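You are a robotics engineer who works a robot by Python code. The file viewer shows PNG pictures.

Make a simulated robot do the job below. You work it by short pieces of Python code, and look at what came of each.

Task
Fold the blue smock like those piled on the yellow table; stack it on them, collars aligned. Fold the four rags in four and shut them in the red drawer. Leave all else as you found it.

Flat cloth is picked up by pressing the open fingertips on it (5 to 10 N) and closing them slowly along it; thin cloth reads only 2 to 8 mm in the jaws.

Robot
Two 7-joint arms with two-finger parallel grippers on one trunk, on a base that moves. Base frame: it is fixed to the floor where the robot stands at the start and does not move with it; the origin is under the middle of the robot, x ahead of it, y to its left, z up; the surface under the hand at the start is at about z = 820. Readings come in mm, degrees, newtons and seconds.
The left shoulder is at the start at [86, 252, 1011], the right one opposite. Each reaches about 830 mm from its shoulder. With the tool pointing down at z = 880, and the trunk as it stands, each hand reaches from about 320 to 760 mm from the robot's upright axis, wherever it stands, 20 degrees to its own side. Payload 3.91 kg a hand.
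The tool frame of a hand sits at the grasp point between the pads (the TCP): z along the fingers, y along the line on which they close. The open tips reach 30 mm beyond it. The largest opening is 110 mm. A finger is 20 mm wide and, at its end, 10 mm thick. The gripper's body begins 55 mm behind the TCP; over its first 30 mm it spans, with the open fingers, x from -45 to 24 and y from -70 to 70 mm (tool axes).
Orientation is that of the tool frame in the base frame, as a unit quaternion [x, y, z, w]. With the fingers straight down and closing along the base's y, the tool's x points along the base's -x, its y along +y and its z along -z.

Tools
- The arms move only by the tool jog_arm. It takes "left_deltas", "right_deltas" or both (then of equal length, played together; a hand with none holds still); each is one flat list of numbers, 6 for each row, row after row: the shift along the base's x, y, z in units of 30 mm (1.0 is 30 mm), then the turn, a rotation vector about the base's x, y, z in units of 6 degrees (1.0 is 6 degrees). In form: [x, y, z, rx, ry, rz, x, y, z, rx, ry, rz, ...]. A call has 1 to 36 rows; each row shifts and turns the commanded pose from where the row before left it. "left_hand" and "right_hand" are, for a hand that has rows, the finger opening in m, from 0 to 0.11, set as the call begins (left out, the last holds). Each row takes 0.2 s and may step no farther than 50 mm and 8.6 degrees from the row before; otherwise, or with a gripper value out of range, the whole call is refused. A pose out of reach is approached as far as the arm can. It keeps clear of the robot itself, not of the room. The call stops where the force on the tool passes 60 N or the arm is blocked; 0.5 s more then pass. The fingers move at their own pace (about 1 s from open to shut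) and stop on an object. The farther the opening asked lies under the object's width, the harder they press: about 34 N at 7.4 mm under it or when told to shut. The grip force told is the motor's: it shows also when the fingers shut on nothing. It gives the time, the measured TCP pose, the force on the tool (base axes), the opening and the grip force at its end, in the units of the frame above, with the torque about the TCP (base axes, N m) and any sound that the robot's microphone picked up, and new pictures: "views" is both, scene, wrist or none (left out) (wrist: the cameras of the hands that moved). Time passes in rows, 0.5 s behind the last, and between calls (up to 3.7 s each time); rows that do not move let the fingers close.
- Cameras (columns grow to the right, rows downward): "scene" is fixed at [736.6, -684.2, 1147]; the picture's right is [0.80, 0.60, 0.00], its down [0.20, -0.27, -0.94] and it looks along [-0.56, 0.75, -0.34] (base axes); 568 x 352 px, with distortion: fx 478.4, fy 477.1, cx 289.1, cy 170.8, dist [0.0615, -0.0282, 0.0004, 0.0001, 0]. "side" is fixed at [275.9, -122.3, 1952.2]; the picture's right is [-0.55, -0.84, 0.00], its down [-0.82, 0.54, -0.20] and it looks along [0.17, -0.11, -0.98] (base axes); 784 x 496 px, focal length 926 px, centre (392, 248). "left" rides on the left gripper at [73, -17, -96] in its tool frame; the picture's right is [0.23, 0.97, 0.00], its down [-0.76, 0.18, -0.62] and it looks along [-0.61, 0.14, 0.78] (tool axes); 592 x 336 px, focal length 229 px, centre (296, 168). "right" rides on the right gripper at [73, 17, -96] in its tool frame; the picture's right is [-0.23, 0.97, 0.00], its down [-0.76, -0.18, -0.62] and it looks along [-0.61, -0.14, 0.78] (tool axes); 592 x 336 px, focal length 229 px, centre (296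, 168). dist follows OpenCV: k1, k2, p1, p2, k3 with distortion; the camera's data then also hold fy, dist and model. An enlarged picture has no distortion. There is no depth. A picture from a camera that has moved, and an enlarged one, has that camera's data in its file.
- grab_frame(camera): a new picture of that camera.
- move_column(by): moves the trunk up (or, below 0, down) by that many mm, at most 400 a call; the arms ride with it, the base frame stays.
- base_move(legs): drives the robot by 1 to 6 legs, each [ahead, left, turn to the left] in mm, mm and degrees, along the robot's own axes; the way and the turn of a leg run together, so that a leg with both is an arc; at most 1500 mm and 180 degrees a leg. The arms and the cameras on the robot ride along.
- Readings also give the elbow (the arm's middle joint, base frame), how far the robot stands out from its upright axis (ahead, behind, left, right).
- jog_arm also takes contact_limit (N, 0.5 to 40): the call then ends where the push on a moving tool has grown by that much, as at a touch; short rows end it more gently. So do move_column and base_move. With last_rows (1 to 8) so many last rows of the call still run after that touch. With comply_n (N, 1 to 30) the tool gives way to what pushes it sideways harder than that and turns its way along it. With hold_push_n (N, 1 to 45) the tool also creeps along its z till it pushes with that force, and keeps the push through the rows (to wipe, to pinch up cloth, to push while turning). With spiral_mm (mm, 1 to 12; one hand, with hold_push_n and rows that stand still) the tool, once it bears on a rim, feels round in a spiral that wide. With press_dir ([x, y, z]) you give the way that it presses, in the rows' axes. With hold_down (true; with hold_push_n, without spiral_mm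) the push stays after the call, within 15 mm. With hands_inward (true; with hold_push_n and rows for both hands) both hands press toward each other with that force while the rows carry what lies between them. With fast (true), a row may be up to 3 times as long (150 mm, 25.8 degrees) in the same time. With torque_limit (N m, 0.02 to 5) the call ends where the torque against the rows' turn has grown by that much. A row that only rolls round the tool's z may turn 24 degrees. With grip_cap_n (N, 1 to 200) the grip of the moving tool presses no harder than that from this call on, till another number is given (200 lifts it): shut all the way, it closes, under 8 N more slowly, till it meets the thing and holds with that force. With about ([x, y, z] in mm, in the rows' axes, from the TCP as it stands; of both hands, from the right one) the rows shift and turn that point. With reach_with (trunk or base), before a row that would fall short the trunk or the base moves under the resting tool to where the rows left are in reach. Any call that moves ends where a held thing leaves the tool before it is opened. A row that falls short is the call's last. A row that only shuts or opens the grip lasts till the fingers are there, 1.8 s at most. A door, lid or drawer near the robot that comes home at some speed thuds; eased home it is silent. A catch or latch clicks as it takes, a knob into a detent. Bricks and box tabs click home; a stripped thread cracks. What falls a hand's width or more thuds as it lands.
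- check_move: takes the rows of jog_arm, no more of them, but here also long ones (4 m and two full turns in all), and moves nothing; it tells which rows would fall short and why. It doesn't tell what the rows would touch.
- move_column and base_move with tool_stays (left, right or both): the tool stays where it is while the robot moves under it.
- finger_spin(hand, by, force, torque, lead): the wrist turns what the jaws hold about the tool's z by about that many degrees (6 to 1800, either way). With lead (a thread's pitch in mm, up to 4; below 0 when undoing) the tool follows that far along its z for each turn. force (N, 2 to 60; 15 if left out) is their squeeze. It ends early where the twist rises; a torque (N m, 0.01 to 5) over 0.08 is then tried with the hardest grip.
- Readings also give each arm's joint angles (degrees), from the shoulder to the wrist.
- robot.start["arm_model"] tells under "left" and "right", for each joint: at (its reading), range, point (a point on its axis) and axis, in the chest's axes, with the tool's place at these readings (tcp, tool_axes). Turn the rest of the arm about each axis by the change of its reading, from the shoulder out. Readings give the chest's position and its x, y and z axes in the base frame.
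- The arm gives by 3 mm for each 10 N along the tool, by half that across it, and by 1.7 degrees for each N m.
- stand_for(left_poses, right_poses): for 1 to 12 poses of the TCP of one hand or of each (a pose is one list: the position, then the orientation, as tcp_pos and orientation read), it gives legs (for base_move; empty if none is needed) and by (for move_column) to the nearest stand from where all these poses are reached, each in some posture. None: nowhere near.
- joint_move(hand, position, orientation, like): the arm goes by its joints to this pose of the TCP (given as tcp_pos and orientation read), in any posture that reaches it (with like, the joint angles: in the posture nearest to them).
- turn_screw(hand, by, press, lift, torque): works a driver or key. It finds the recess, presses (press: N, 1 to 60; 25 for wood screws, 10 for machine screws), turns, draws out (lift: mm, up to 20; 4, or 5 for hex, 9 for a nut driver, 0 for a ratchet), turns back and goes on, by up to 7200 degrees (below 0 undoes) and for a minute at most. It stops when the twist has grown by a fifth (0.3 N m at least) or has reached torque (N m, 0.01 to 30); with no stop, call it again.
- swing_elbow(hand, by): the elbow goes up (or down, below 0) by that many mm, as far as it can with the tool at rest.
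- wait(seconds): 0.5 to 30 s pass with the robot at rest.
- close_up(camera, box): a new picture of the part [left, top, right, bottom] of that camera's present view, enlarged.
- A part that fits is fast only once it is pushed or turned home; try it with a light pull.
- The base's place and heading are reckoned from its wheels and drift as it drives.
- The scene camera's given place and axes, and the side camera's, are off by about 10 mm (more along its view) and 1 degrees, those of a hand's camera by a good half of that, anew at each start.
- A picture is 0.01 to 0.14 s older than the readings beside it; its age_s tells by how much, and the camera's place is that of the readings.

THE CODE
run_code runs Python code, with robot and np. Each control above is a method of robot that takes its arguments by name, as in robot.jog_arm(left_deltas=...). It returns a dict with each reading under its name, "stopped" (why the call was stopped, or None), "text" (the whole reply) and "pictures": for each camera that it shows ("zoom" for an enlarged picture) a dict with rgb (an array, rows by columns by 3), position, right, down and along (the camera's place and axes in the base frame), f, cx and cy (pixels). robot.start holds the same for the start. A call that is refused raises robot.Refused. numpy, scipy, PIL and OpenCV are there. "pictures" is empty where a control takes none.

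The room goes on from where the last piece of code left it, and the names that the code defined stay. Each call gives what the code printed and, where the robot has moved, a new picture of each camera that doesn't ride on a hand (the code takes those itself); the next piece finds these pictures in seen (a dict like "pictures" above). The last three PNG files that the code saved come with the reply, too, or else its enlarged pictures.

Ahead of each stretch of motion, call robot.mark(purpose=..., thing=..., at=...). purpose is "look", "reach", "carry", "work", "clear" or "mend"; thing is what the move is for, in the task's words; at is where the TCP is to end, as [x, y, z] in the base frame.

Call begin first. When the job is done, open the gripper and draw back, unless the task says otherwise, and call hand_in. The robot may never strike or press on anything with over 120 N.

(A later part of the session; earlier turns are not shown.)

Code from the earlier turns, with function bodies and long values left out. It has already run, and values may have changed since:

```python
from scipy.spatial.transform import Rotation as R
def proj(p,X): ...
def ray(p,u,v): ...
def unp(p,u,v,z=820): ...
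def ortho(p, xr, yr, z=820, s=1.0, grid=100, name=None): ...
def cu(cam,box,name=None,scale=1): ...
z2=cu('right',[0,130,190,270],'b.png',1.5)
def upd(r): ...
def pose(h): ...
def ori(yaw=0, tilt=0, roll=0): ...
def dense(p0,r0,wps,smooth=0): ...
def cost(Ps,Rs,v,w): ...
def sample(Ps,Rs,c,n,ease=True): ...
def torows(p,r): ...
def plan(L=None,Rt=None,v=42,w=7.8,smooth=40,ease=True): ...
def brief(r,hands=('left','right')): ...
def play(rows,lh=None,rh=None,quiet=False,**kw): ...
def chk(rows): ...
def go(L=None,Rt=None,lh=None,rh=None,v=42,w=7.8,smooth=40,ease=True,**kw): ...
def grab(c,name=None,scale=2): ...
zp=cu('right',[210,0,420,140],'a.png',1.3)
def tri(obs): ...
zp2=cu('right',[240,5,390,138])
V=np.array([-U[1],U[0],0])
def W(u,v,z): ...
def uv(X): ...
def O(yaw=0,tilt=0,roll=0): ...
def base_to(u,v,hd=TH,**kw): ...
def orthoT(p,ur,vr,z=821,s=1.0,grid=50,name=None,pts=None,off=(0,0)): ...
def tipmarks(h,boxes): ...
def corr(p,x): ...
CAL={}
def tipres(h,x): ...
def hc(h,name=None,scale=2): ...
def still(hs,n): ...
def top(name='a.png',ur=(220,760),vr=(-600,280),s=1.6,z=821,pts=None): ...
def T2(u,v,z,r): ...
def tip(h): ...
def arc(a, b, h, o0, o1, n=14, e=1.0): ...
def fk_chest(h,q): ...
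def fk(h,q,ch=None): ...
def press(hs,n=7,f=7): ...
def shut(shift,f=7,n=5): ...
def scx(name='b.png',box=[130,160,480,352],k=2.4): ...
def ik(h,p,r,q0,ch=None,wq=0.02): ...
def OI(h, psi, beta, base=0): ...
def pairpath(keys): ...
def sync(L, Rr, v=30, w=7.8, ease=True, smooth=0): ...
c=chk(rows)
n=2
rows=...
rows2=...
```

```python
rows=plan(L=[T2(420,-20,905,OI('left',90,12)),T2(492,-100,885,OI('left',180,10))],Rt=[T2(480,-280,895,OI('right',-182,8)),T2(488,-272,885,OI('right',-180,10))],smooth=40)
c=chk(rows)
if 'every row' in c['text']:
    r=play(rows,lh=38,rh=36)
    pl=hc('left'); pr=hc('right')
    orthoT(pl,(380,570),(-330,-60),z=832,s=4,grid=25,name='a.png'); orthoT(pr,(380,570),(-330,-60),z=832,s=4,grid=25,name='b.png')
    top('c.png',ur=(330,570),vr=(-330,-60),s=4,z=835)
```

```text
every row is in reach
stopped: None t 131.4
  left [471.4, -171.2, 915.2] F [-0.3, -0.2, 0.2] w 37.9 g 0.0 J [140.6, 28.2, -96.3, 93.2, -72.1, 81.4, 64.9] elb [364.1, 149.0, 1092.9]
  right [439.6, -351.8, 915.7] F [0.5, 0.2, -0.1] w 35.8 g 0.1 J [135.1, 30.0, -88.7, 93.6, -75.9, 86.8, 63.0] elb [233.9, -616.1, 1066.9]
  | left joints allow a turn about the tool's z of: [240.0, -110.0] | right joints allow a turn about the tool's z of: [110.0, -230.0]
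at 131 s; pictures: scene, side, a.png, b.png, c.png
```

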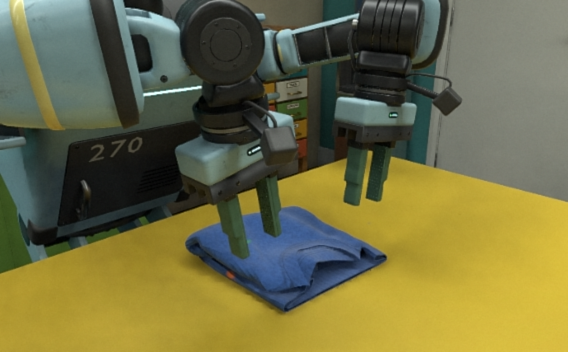

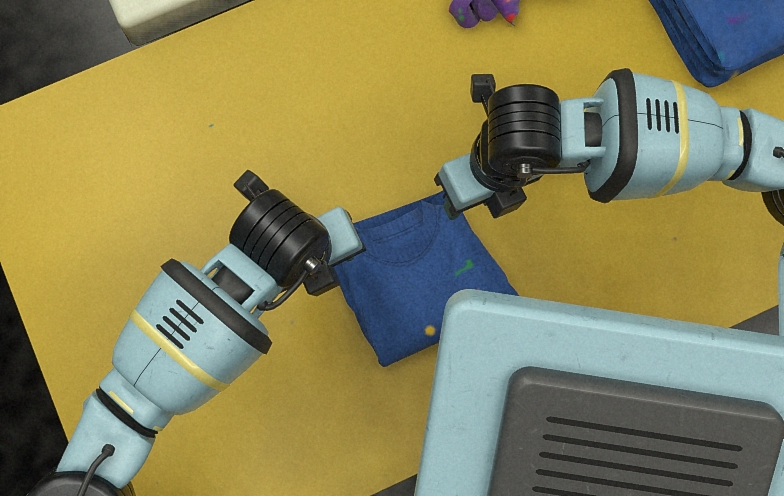

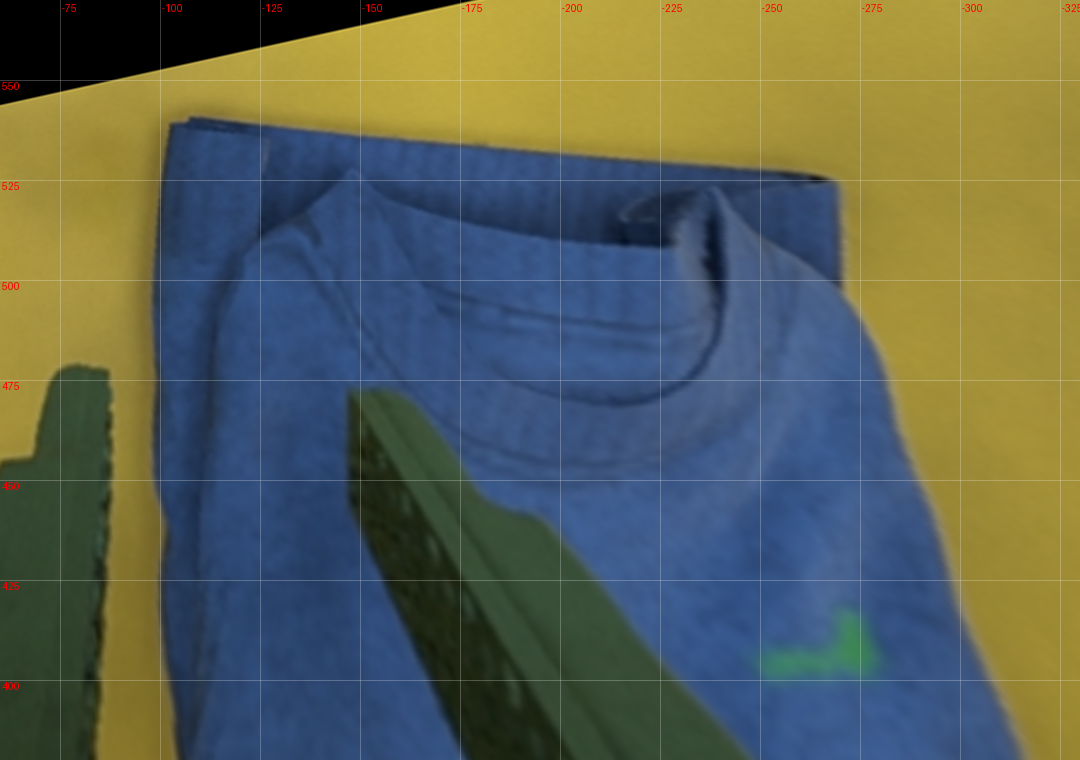

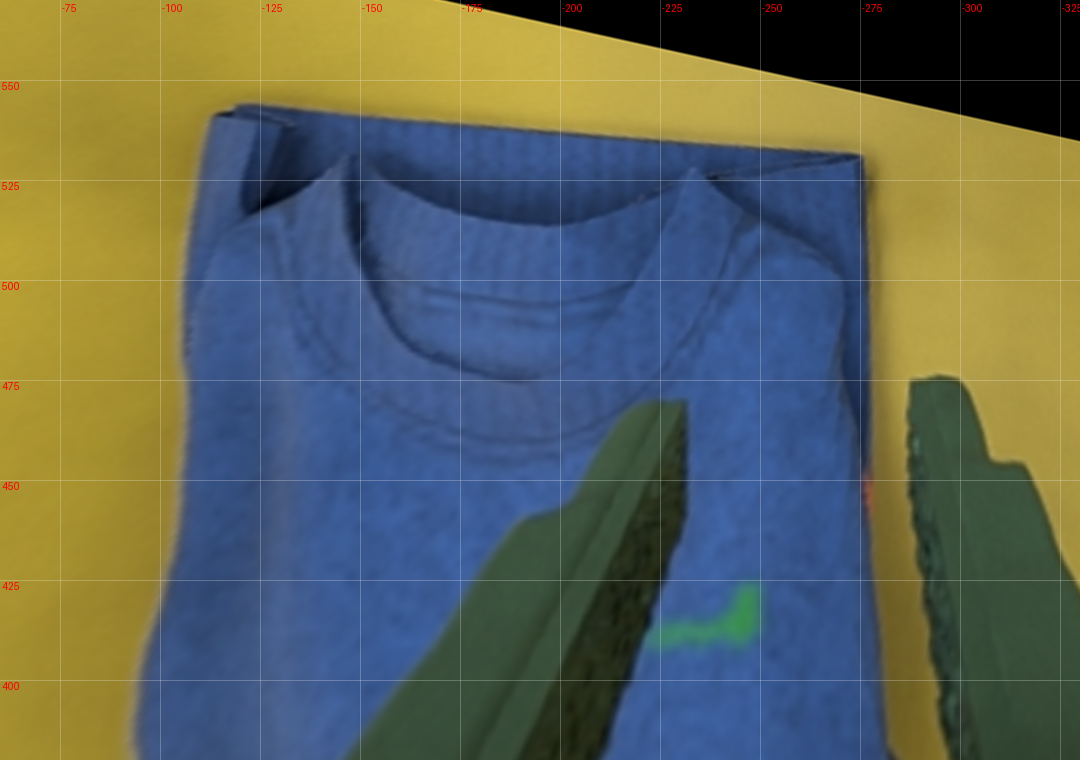

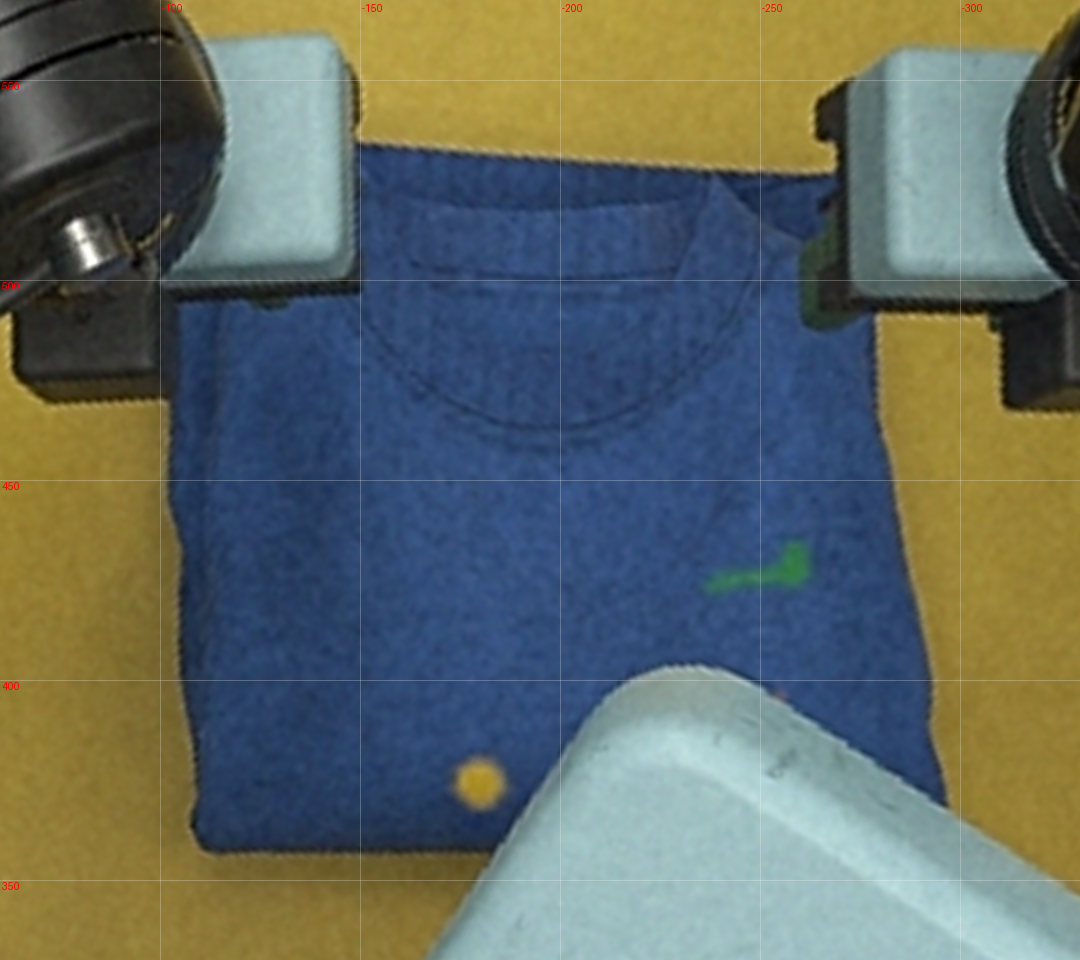

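```python
r=go(L=[T2(491,-114,829,OI('left',180,10))],Rt=[T2(489,-264,829,OI('right',-180,10))],v=20)
r=press(['left','right'],6,7)
print(tip('left'),tip('right'))
def shut2(shift,f=7,prof=(0.6,0.4,0,0,0)):
    rows={h:np.array([np.r_[W(*d,0)/30*k,0,0,0] for k in prof]) for h,d in shift.items()}
    return play(rows,lh=0 if 'left' in rows else None,rh=0 if 'right' in rows else None,hold_push_n=f)
hc('left','a.png');hc('right','b.png')
```

```text
stopped: None t 132.7
  left [467.8, -183.7, 858.0] F [-0.3, -0.1, 0.3] w 37.9 g 0.1 J [135.4, 26.8, -98.8, 94.5, -77.2, 76.1, 66.7] elb [371.9, 140.2, 1065.9]
  right [441.1, -341.5, 858.6] F [0.4, 0.0, 0.3] w 35.8 g 0.0 J [130.9, 29.1, -92.7, 95.3, -80.7, 80.7, 64.8] elb [240.0, -612.1, 1044.8]
  | left joints allow a turn about the tool's z of: [240.0, -110.0] | right joints allow a turn about the tool's z of: [110.0, -230.0]
stopped: None t 134.0
  left [467.5, -185.2, 852.4] F [0.3, 0.3, 6.3] w 37.8 g 0.0 J [134.8, 26.5, -99.0, 94.4, -77.8, 75.6, 66.9] elb [372.9, 138.1, 1063.0]
  right [440.4, -340.4, 851.6] F [0.6, -0.2, 6.6] w 35.8 g 0.0 J [130.2, 29.1, -93.0, 95.5, -81.5, 80.0, 65.0] elb [240.0, -612.0, 1040.9]
  | left joints allow a turn about the tool's z of: [240.0, -130.0] | right joints allow a turn about the tool's z of: [110.0, -230.0]
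[ 490.82 -114.94  822.85] [ 488.36 -262.15  822.05]
at 134 s; pictures: scene, side, a.png, b.png
```

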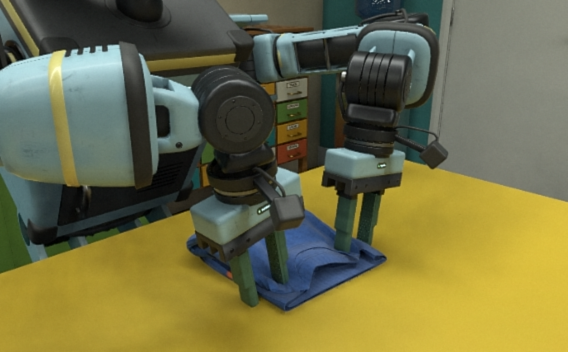

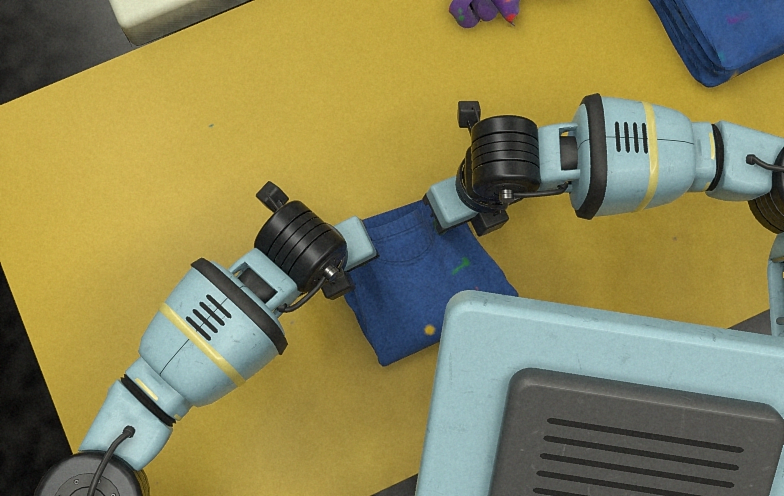

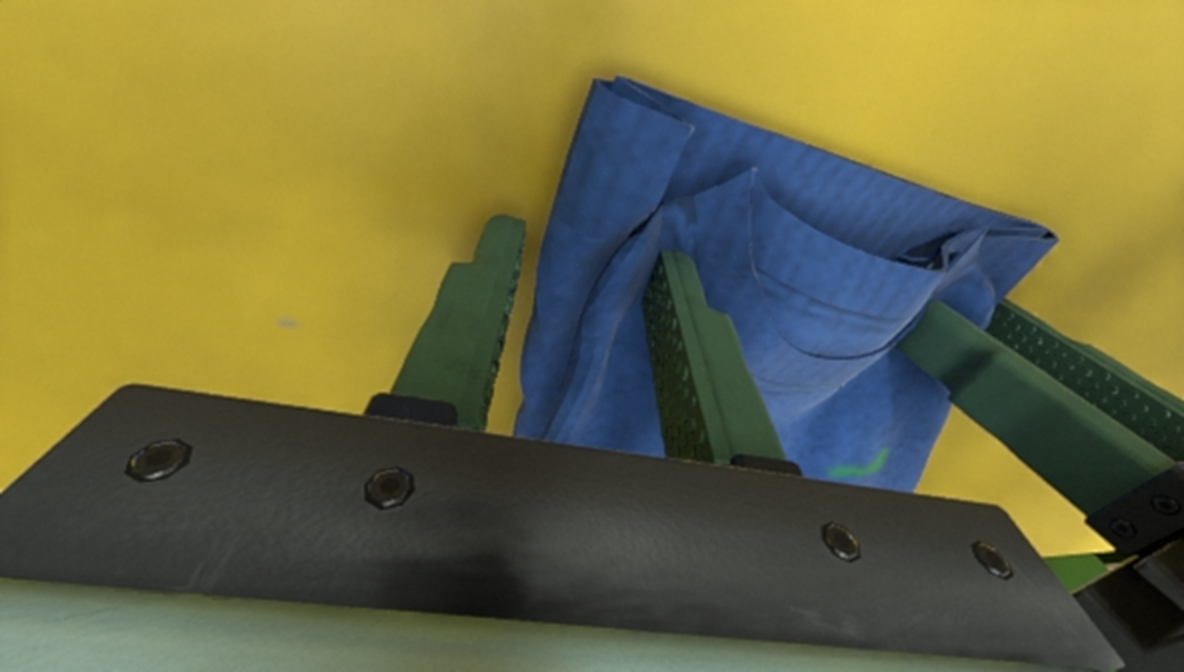

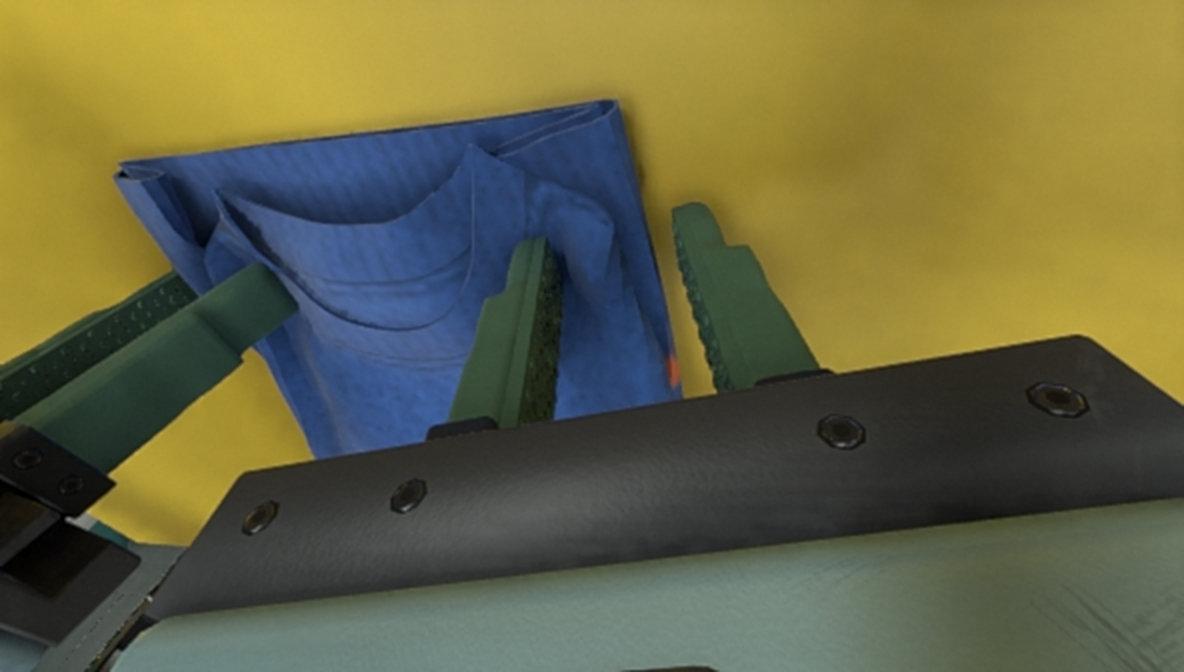

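```python
r=shut2({'left':(0,-10),'right':(0,9)})
hc('left','a.png');hc('right','b.png');scx('c.png')
```

```text
stopped: None t 135.2
  left [466.0, -194.8, 852.5] F [-0.5, 1.0, 7.1] w 6.2 g 34.1 J [134.4, 25.2, -98.6, 93.4, -77.4, 75.5, 67.2] elb [374.9, 131.2, 1060.9]
  right [441.9, -331.8, 852.0] F [1.5, -1.2, 6.3] w 5.3 g 33.6 J [130.2, 27.8, -92.9, 94.9, -81.8, 79.9, 65.7] elb [244.0, -606.0, 1041.1]
  | left joints allow a turn about the tool's z of: [240.0, -130.0] | right joints allow a turn about the tool's z of: [110.0, -230.0]
at 135 s; pictures: scene, side, a.png, b.png, c.png
```

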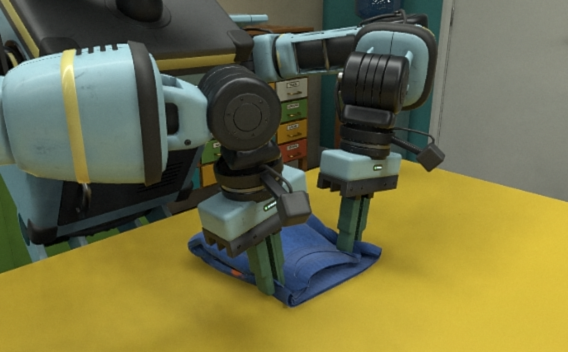

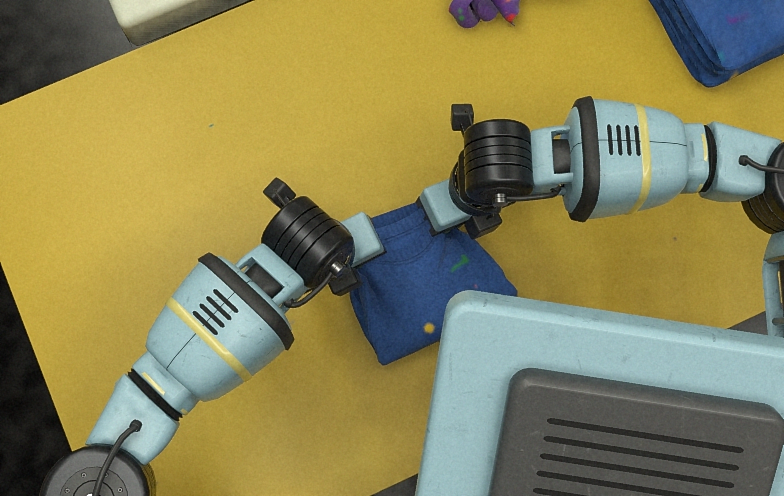

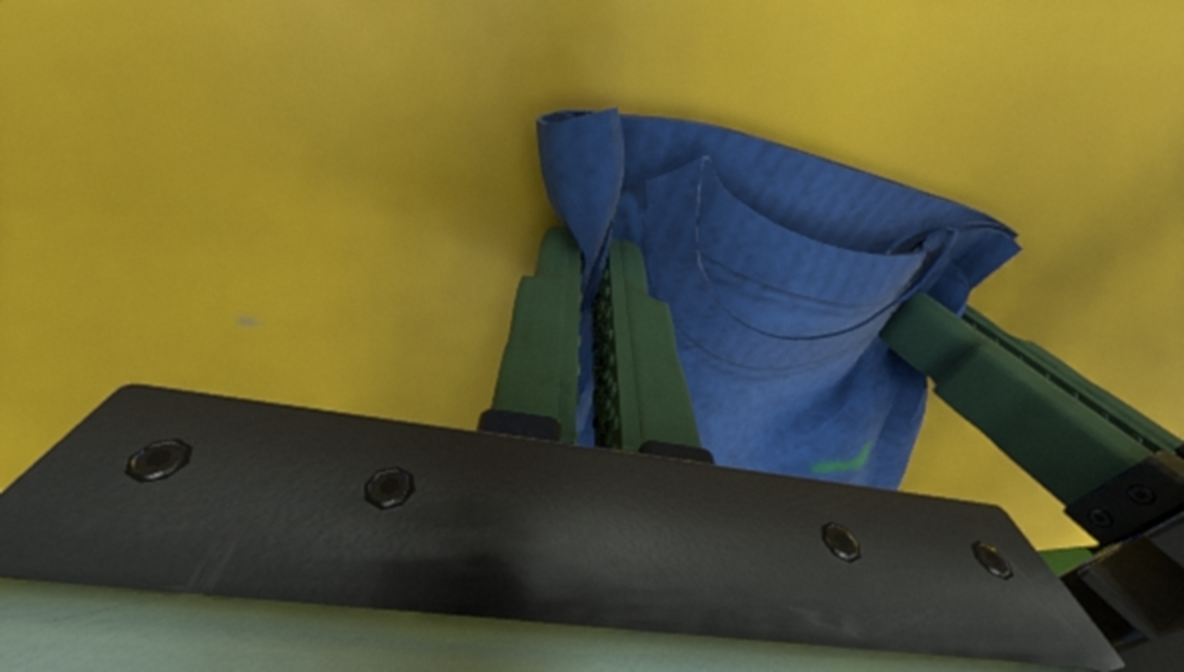

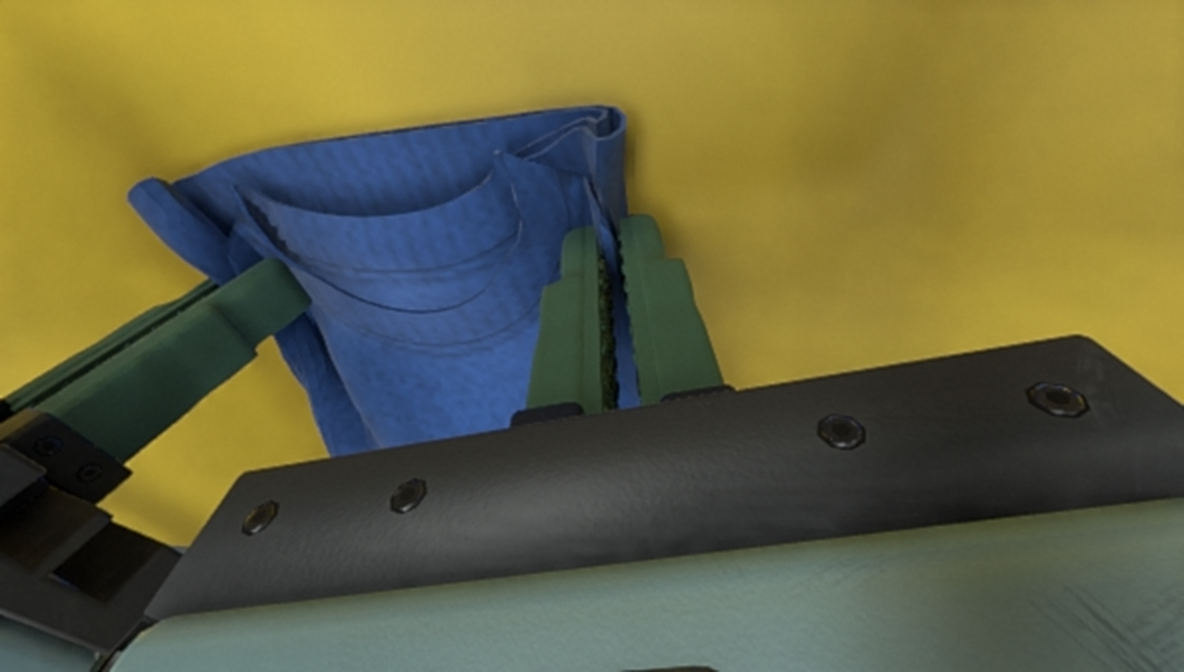

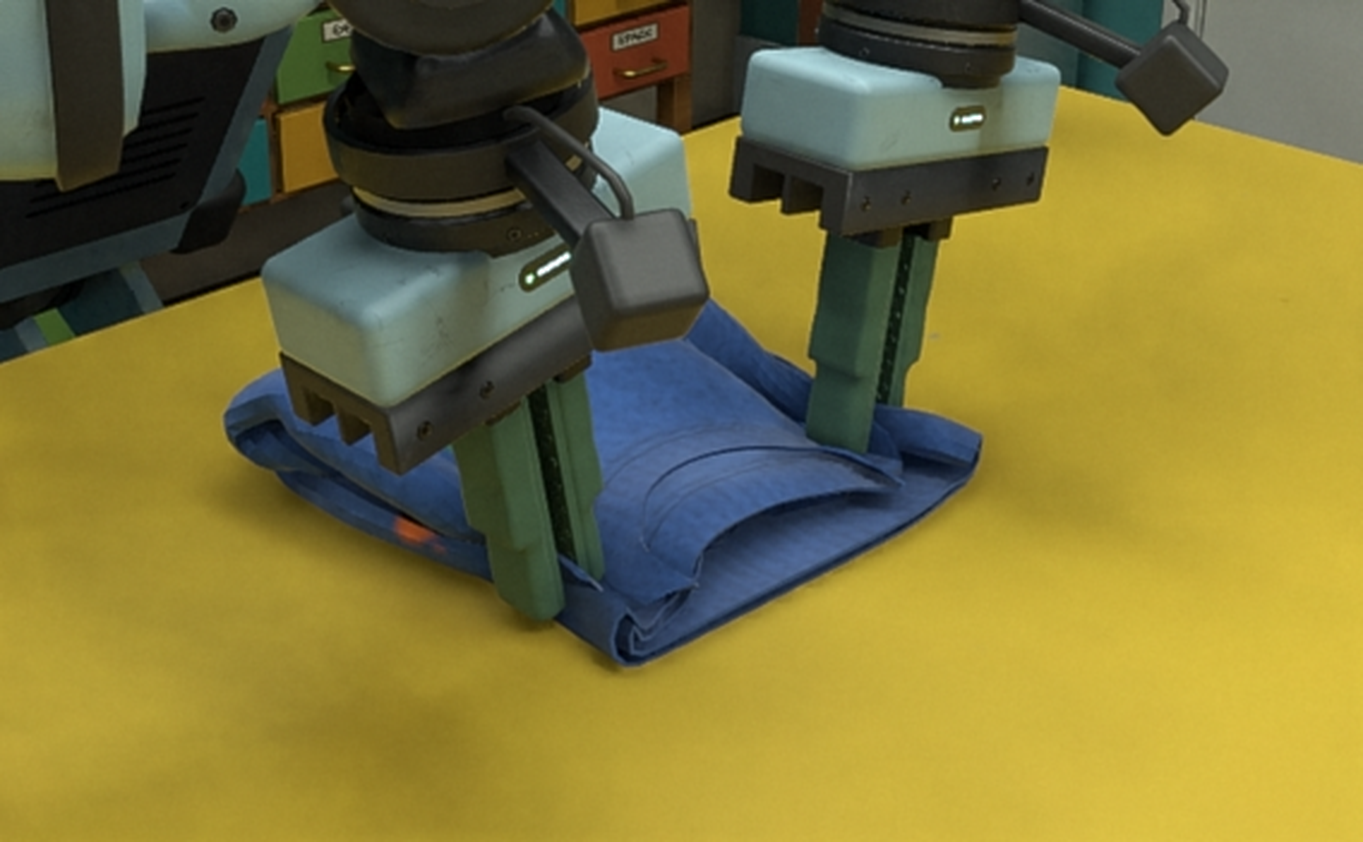

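```python
c2=corr(z2,CAL['right']); cp=corr(zp,CAL['right'])
for a,b in(((350,243),(368,207)),((381,179),(357,101))):
    X,e=tri([(c2,a[0]/1.5,a[1]/1.5),(cp,b[0]/1.3,b[1]/1.3)]); print(uv(X),e)
orthoT(corr(zp2,CAL['right']),(470,730),(-850,-590),z=886,s=4,grid=25,name='a.png')
print(tip('left'),tip('right'))
keys=[(488,-189,845,65,170,18),(478,-189,885,67,148,30),(460,-189,930,68,125,38),(450,-189,975,68,108,42),(470,-189,1060,68,104,42)]
rows=sync(*pairpath(keys),v=22); c=chk(rows)
if 'every row' in c['text']:
    robot.mark(purpose='carry',thing='folded blue smock',at=list(W(640,-640,915)))
    r=play(rows); cu('scene',[150,0,480,300],'b.png',2.4)
```

```text
[ 562.33 -677.87  890.5 ] [4.5, 4.5]
[ 525.35 -639.51  890.89] [4.7, 4.7]
[ 490.62 -124.91  822.99] [ 488.61 -253.35  822.46]
every row is in reach
stopped: None t 139.0
  left [447.7, -174.4, 1078.9] F [-1.1, -5.9, -0.4] w 6.0 g 33.8 J [135.6, 37.5, -69.1, 94.3, -59.5, 77.8, -11.7] elb [350.2, 201.0, 1077.0]
  right [421.1, -345.4, 1078.8] F [1.8, 6.3, -0.1] w 5.0 g 34.1 J [132.1, 37.4, -63.9, 92.8, -60.8, 82.7, -13.5] elb [206.0, -652.0, 1063.0]
  | left joints allow a turn about the tool's z of: [160.0, -200.0] | right joints allow a turn about the tool's z of: [210.0, -160.0]
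at 140 s; pictures: scene, side, a.png, b.png
```

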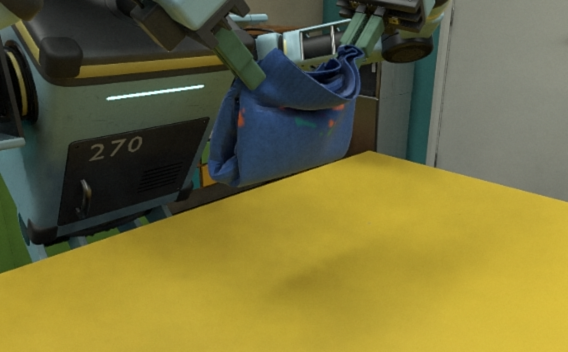

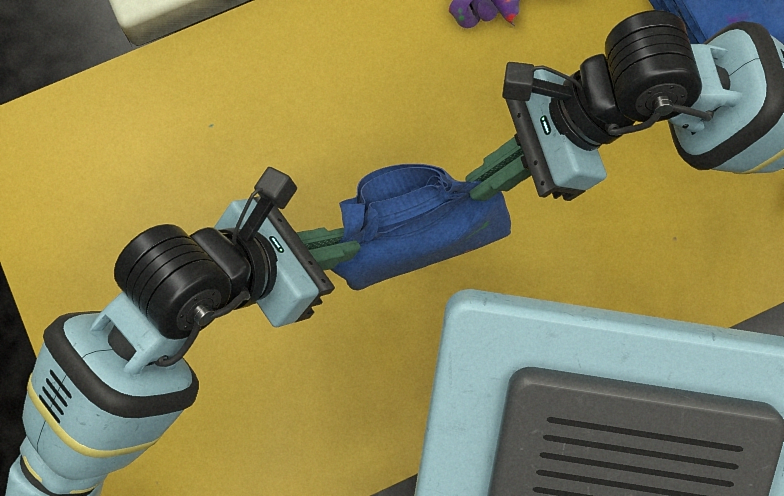

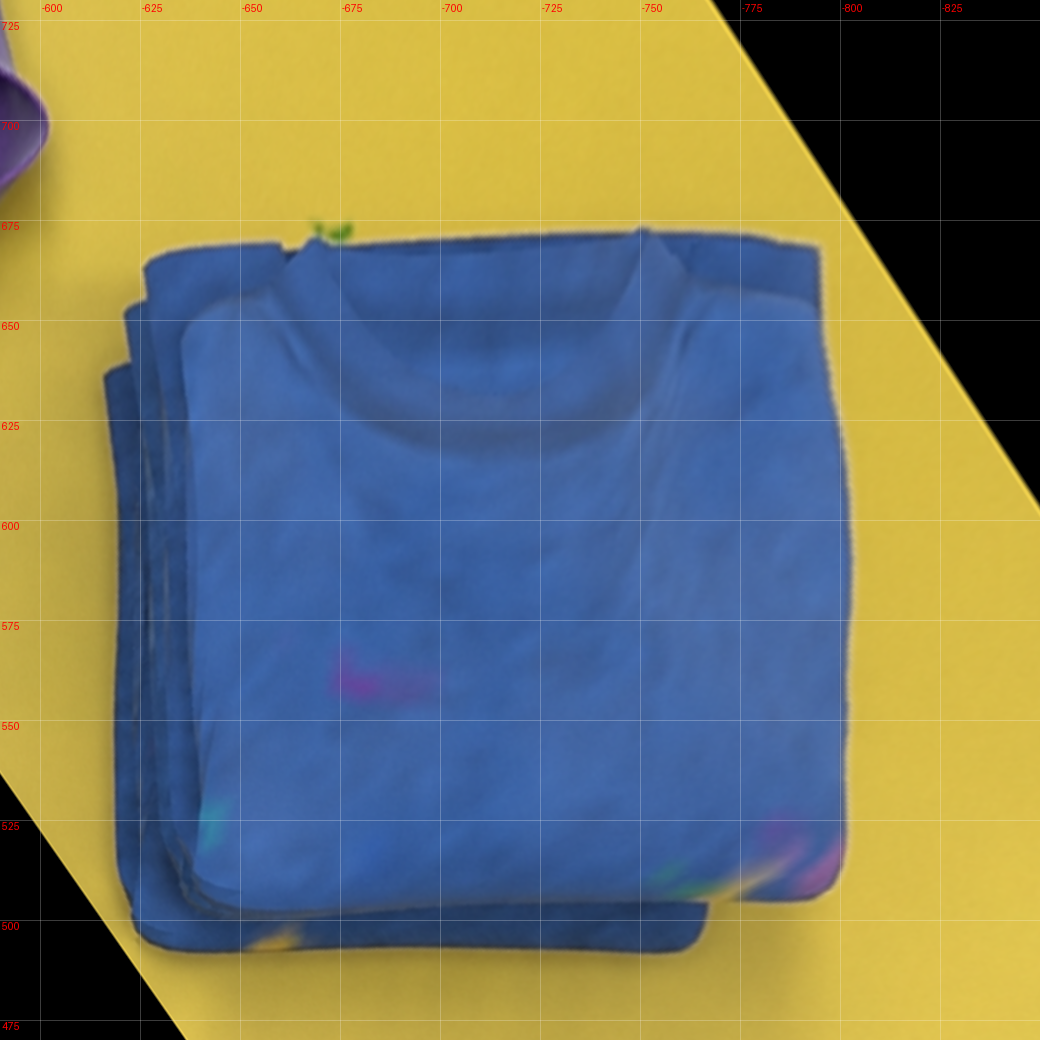

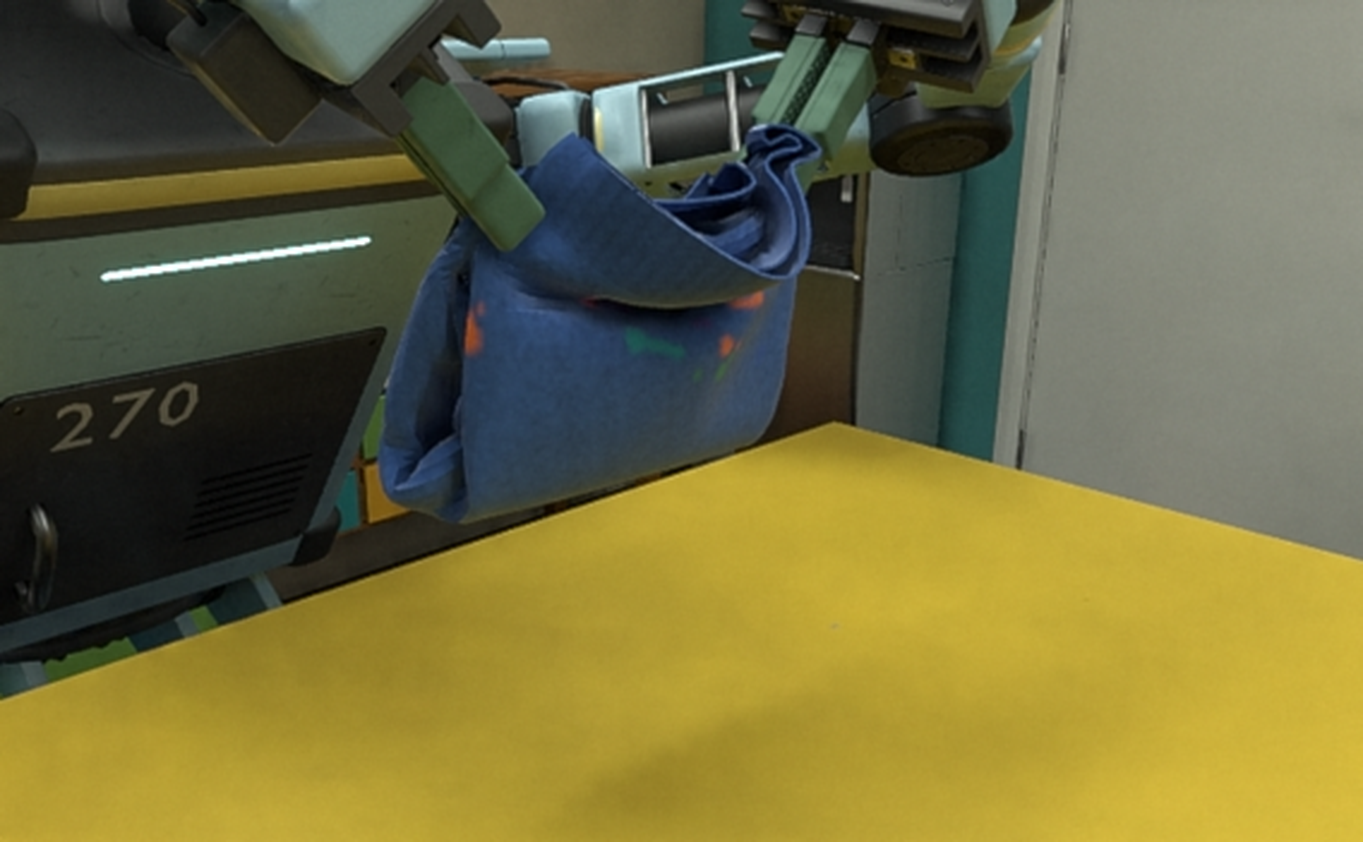

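```python
r=play(sync(*pairpath([(500,-189,1062,65,108,42)]),v=20))
r=base_to(-100,-690)
pl=hc('left','a.png'); pr=hc('right','b.png')
print(tip('left'),tip('right'))
```

```text
stopped: None t 140.6
  left [476.8, -180.8, 1084.6] F [-0.8, -4.5, -0.4] w 6.0 g 33.7 J [137.9, 33.9, -71.8, 85.5, -58.3, 79.9, -12.3] elb [356.0, 180.9, 1087.9]
  right [450.7, -348.2, 1084.5] F [1.3, 5.1, -0.2] w 5.0 g 34.0 J [134.7, 33.9, -66.8, 84.3, -60.4, 84.4, -14.1] elb [217.0, -635.9, 1075.0]
  | left joints allow a turn about the tool's z of: [160.0, -200.0] | right joints allow a turn about the tool's z of: [210.0, -160.0]
stopped: None t 146.1
  left [350.6, -679.9, 1084.2] F [-0.8, -4.9, -0.4] w 6.0 g 33.8 J [137.9, 33.8, -71.8, 85.3, -58.3, 80.0, -12.5] elb [224.1, -320.2, 1088.0]
  right [326.2, -848.0, 1084.0] F [1.2, 5.0, -0.4] w 5.0 g 33.9 J [134.7, 33.9, -66.8, 84.3, -60.4, 84.3, -14.1] elb [95.9, -1138.0, 1074.0]
[-207.0, -670.6, -9.0] [ -99.55 -694.73    0.  ] [610.0, 320.0, 490.0, 500.0]
[ 452.91 -636.67 1061.83] [ 454.67 -766.67 1061.52]
at 146 s; pictures: scene, side, a.png, b.png
```

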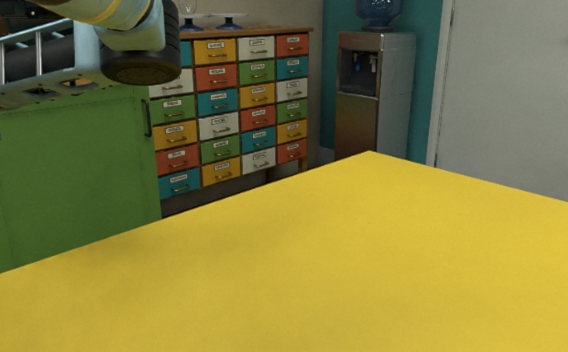

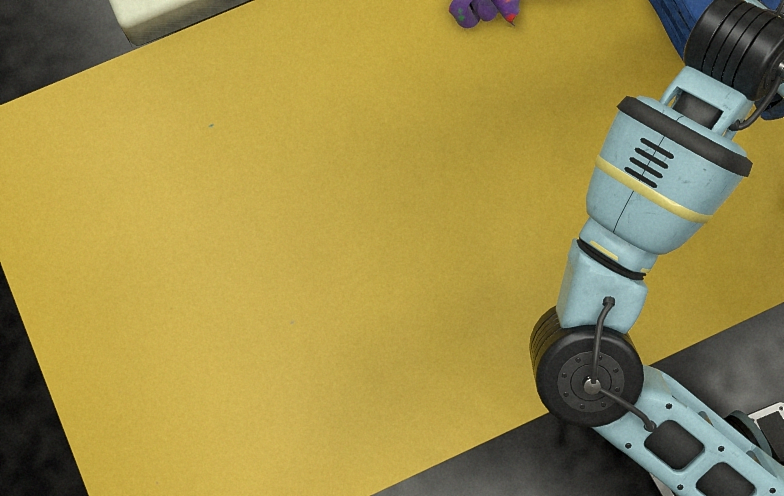

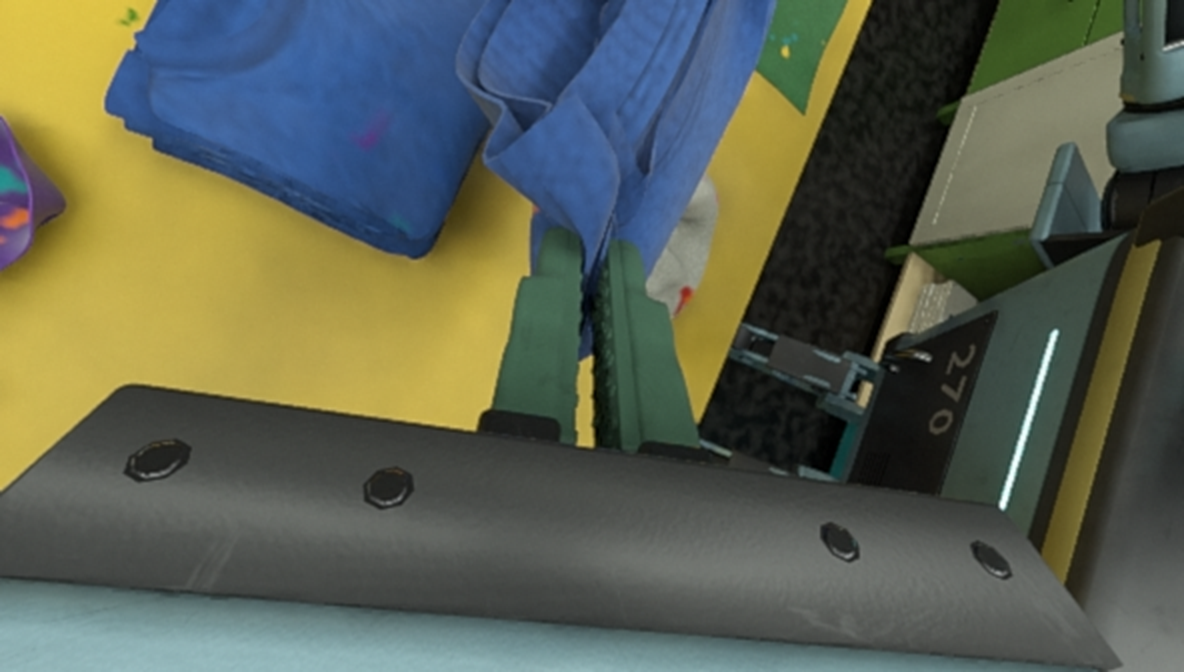

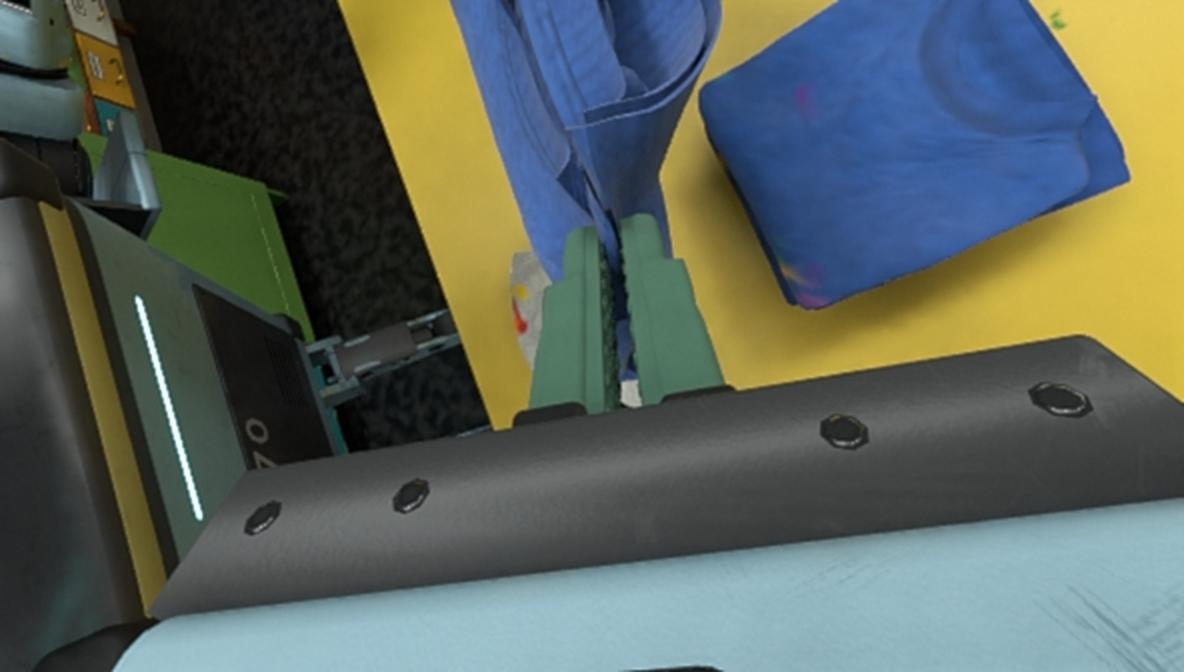

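```python
X,e=tri([(pl,373/2,131/2),(pr,806/2,99/2)]); print(uv(X),e)
X,e=tri([(pl,128/2,17/2),(pr,1057/2,19/2)]); print('table spot',uv(X),e)
orthoT(pl,(380,730),(-850,-570),z=886,s=3,grid=25,name='a.png'); orthoT(pr,(380,730),(-850,-570),z=886,s=3,grid=25,name='b.png');
```

```text
[ 559.67 -692.82  891.56] [0.6, 0.6]
table spot [ 719.14 -701.78  821.98] [1.1, 1.1]
at 146 s; pictures: a.png, b.png
```

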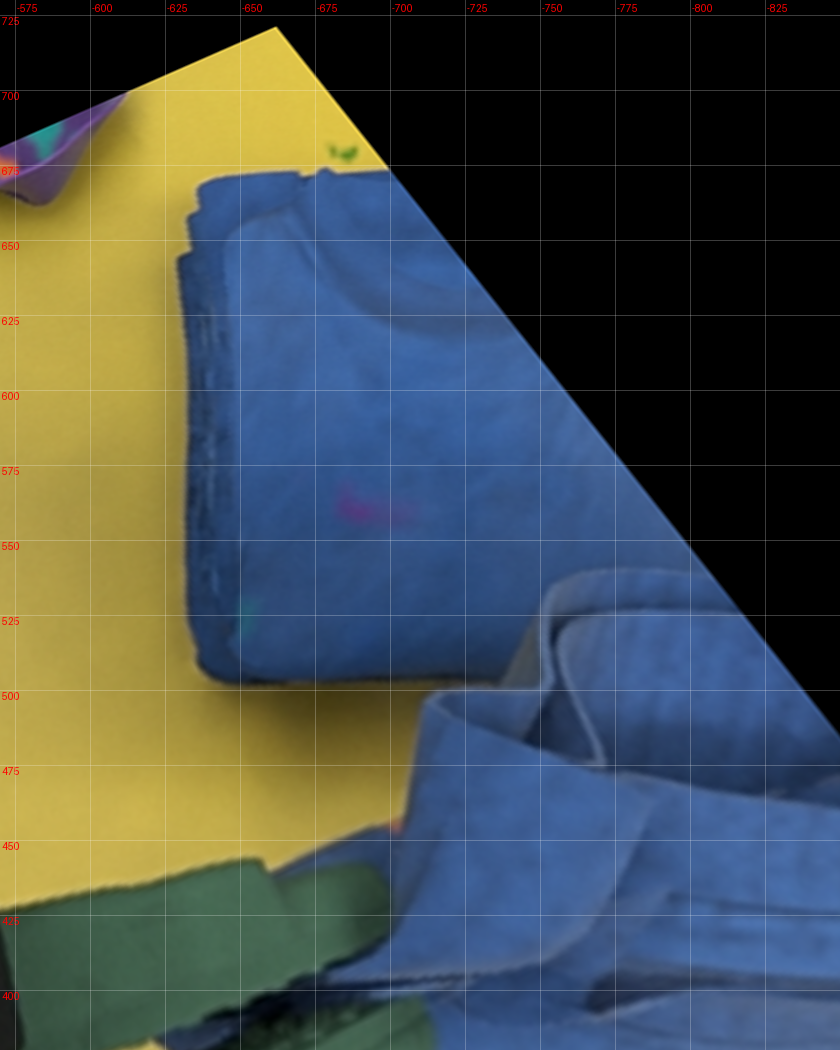

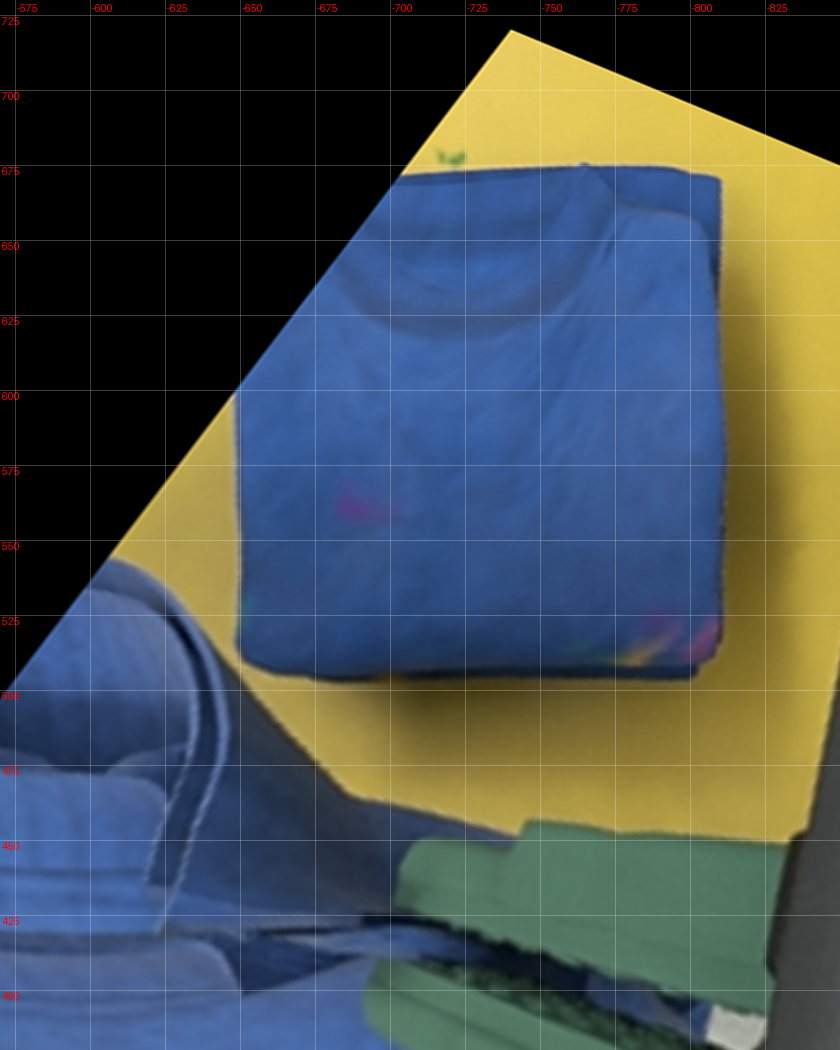

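```python
def OP(h,psi,beta,pitch=0,base=0):
    return R.from_rotvec(-np.radians(pitch)*R.from_euler('z',base,degrees=True).apply(V))*OI(h,psi,beta,base)
def pair2(keys):
    L=[T2(u,vm+hf,z,OP('left',ps,be,pi)) for u,vm,z,hf,ps,be,pi in keys]
    Rr=[T2(u,vm-hf,z,OP('right',-ps,be,pi)) for u,vm,z,hf,ps,be,pi in keys]
    return L,Rr
print(uv(OP('left',180,40,20).apply([0,0,1])))
k1=[(485,-719,1050,64,110,42,0),(498,-719,1030,64,112,42,2),(520,-719,1012,64,122,42,4),(560,-719,993,65,140,42,8),(598,-719,962,66,158,42,12)]
k2=[(624,-719,926,67,174,42,15),(634,-719,906,68,184,42,16)]
c=chk(sync(*pair2(k1+k2),v=20))
```

```text
[ 0.26 -0.64 -0.72]
every row is in reach
at 146 s; pictures: scene, side
```

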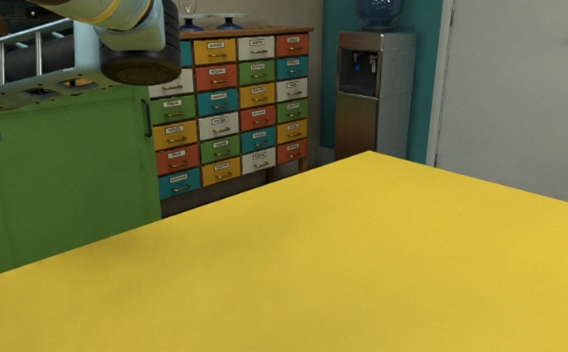

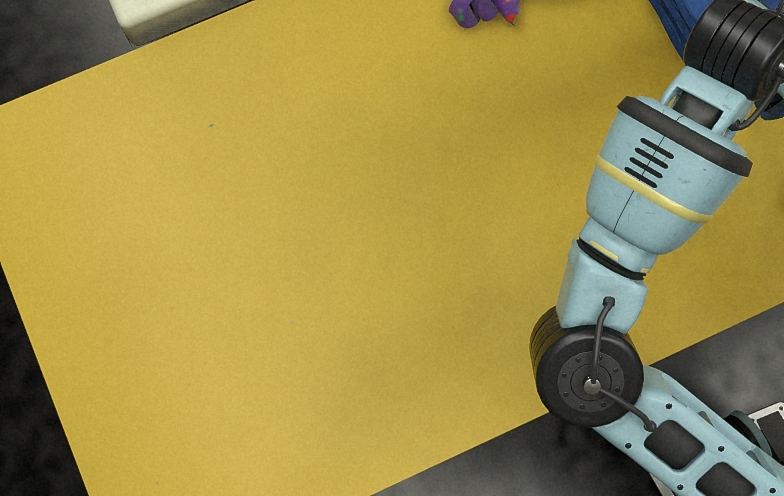

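```python
r=play(sync(*pair2(k1),v=16))
pl=hc('left','a.png'); pr=hc('right','b.png'); cu('side',[640,0,784,110],'c.png',1)
```

```text
stopped: None t 149.1
  left [486.9, -719.2, 983.6] F [-0.1, -0.9, 0.1] w 6.0 g 34.0 J [130.7, 21.0, -79.4, 57.6, -64.2, 70.0, 8.3] elb [249.0, -394.9, 1051.0]
  right [459.4, -888.2, 984.2] F [0.2, 1.9, -0.4] w 5.0 g 34.1 J [128.0, 26.0, -73.7, 59.3, -67.0, 74.7, 6.1] elb [127.9, -1100.0, 1038.2]
  | left joints allow a turn about the tool's z of: [180.0, -190.0] | right joints allow a turn about the tool's z of: [170.0, -180.0]
at 149 s; pictures: scene, side, a.png, b.png, c.png
```

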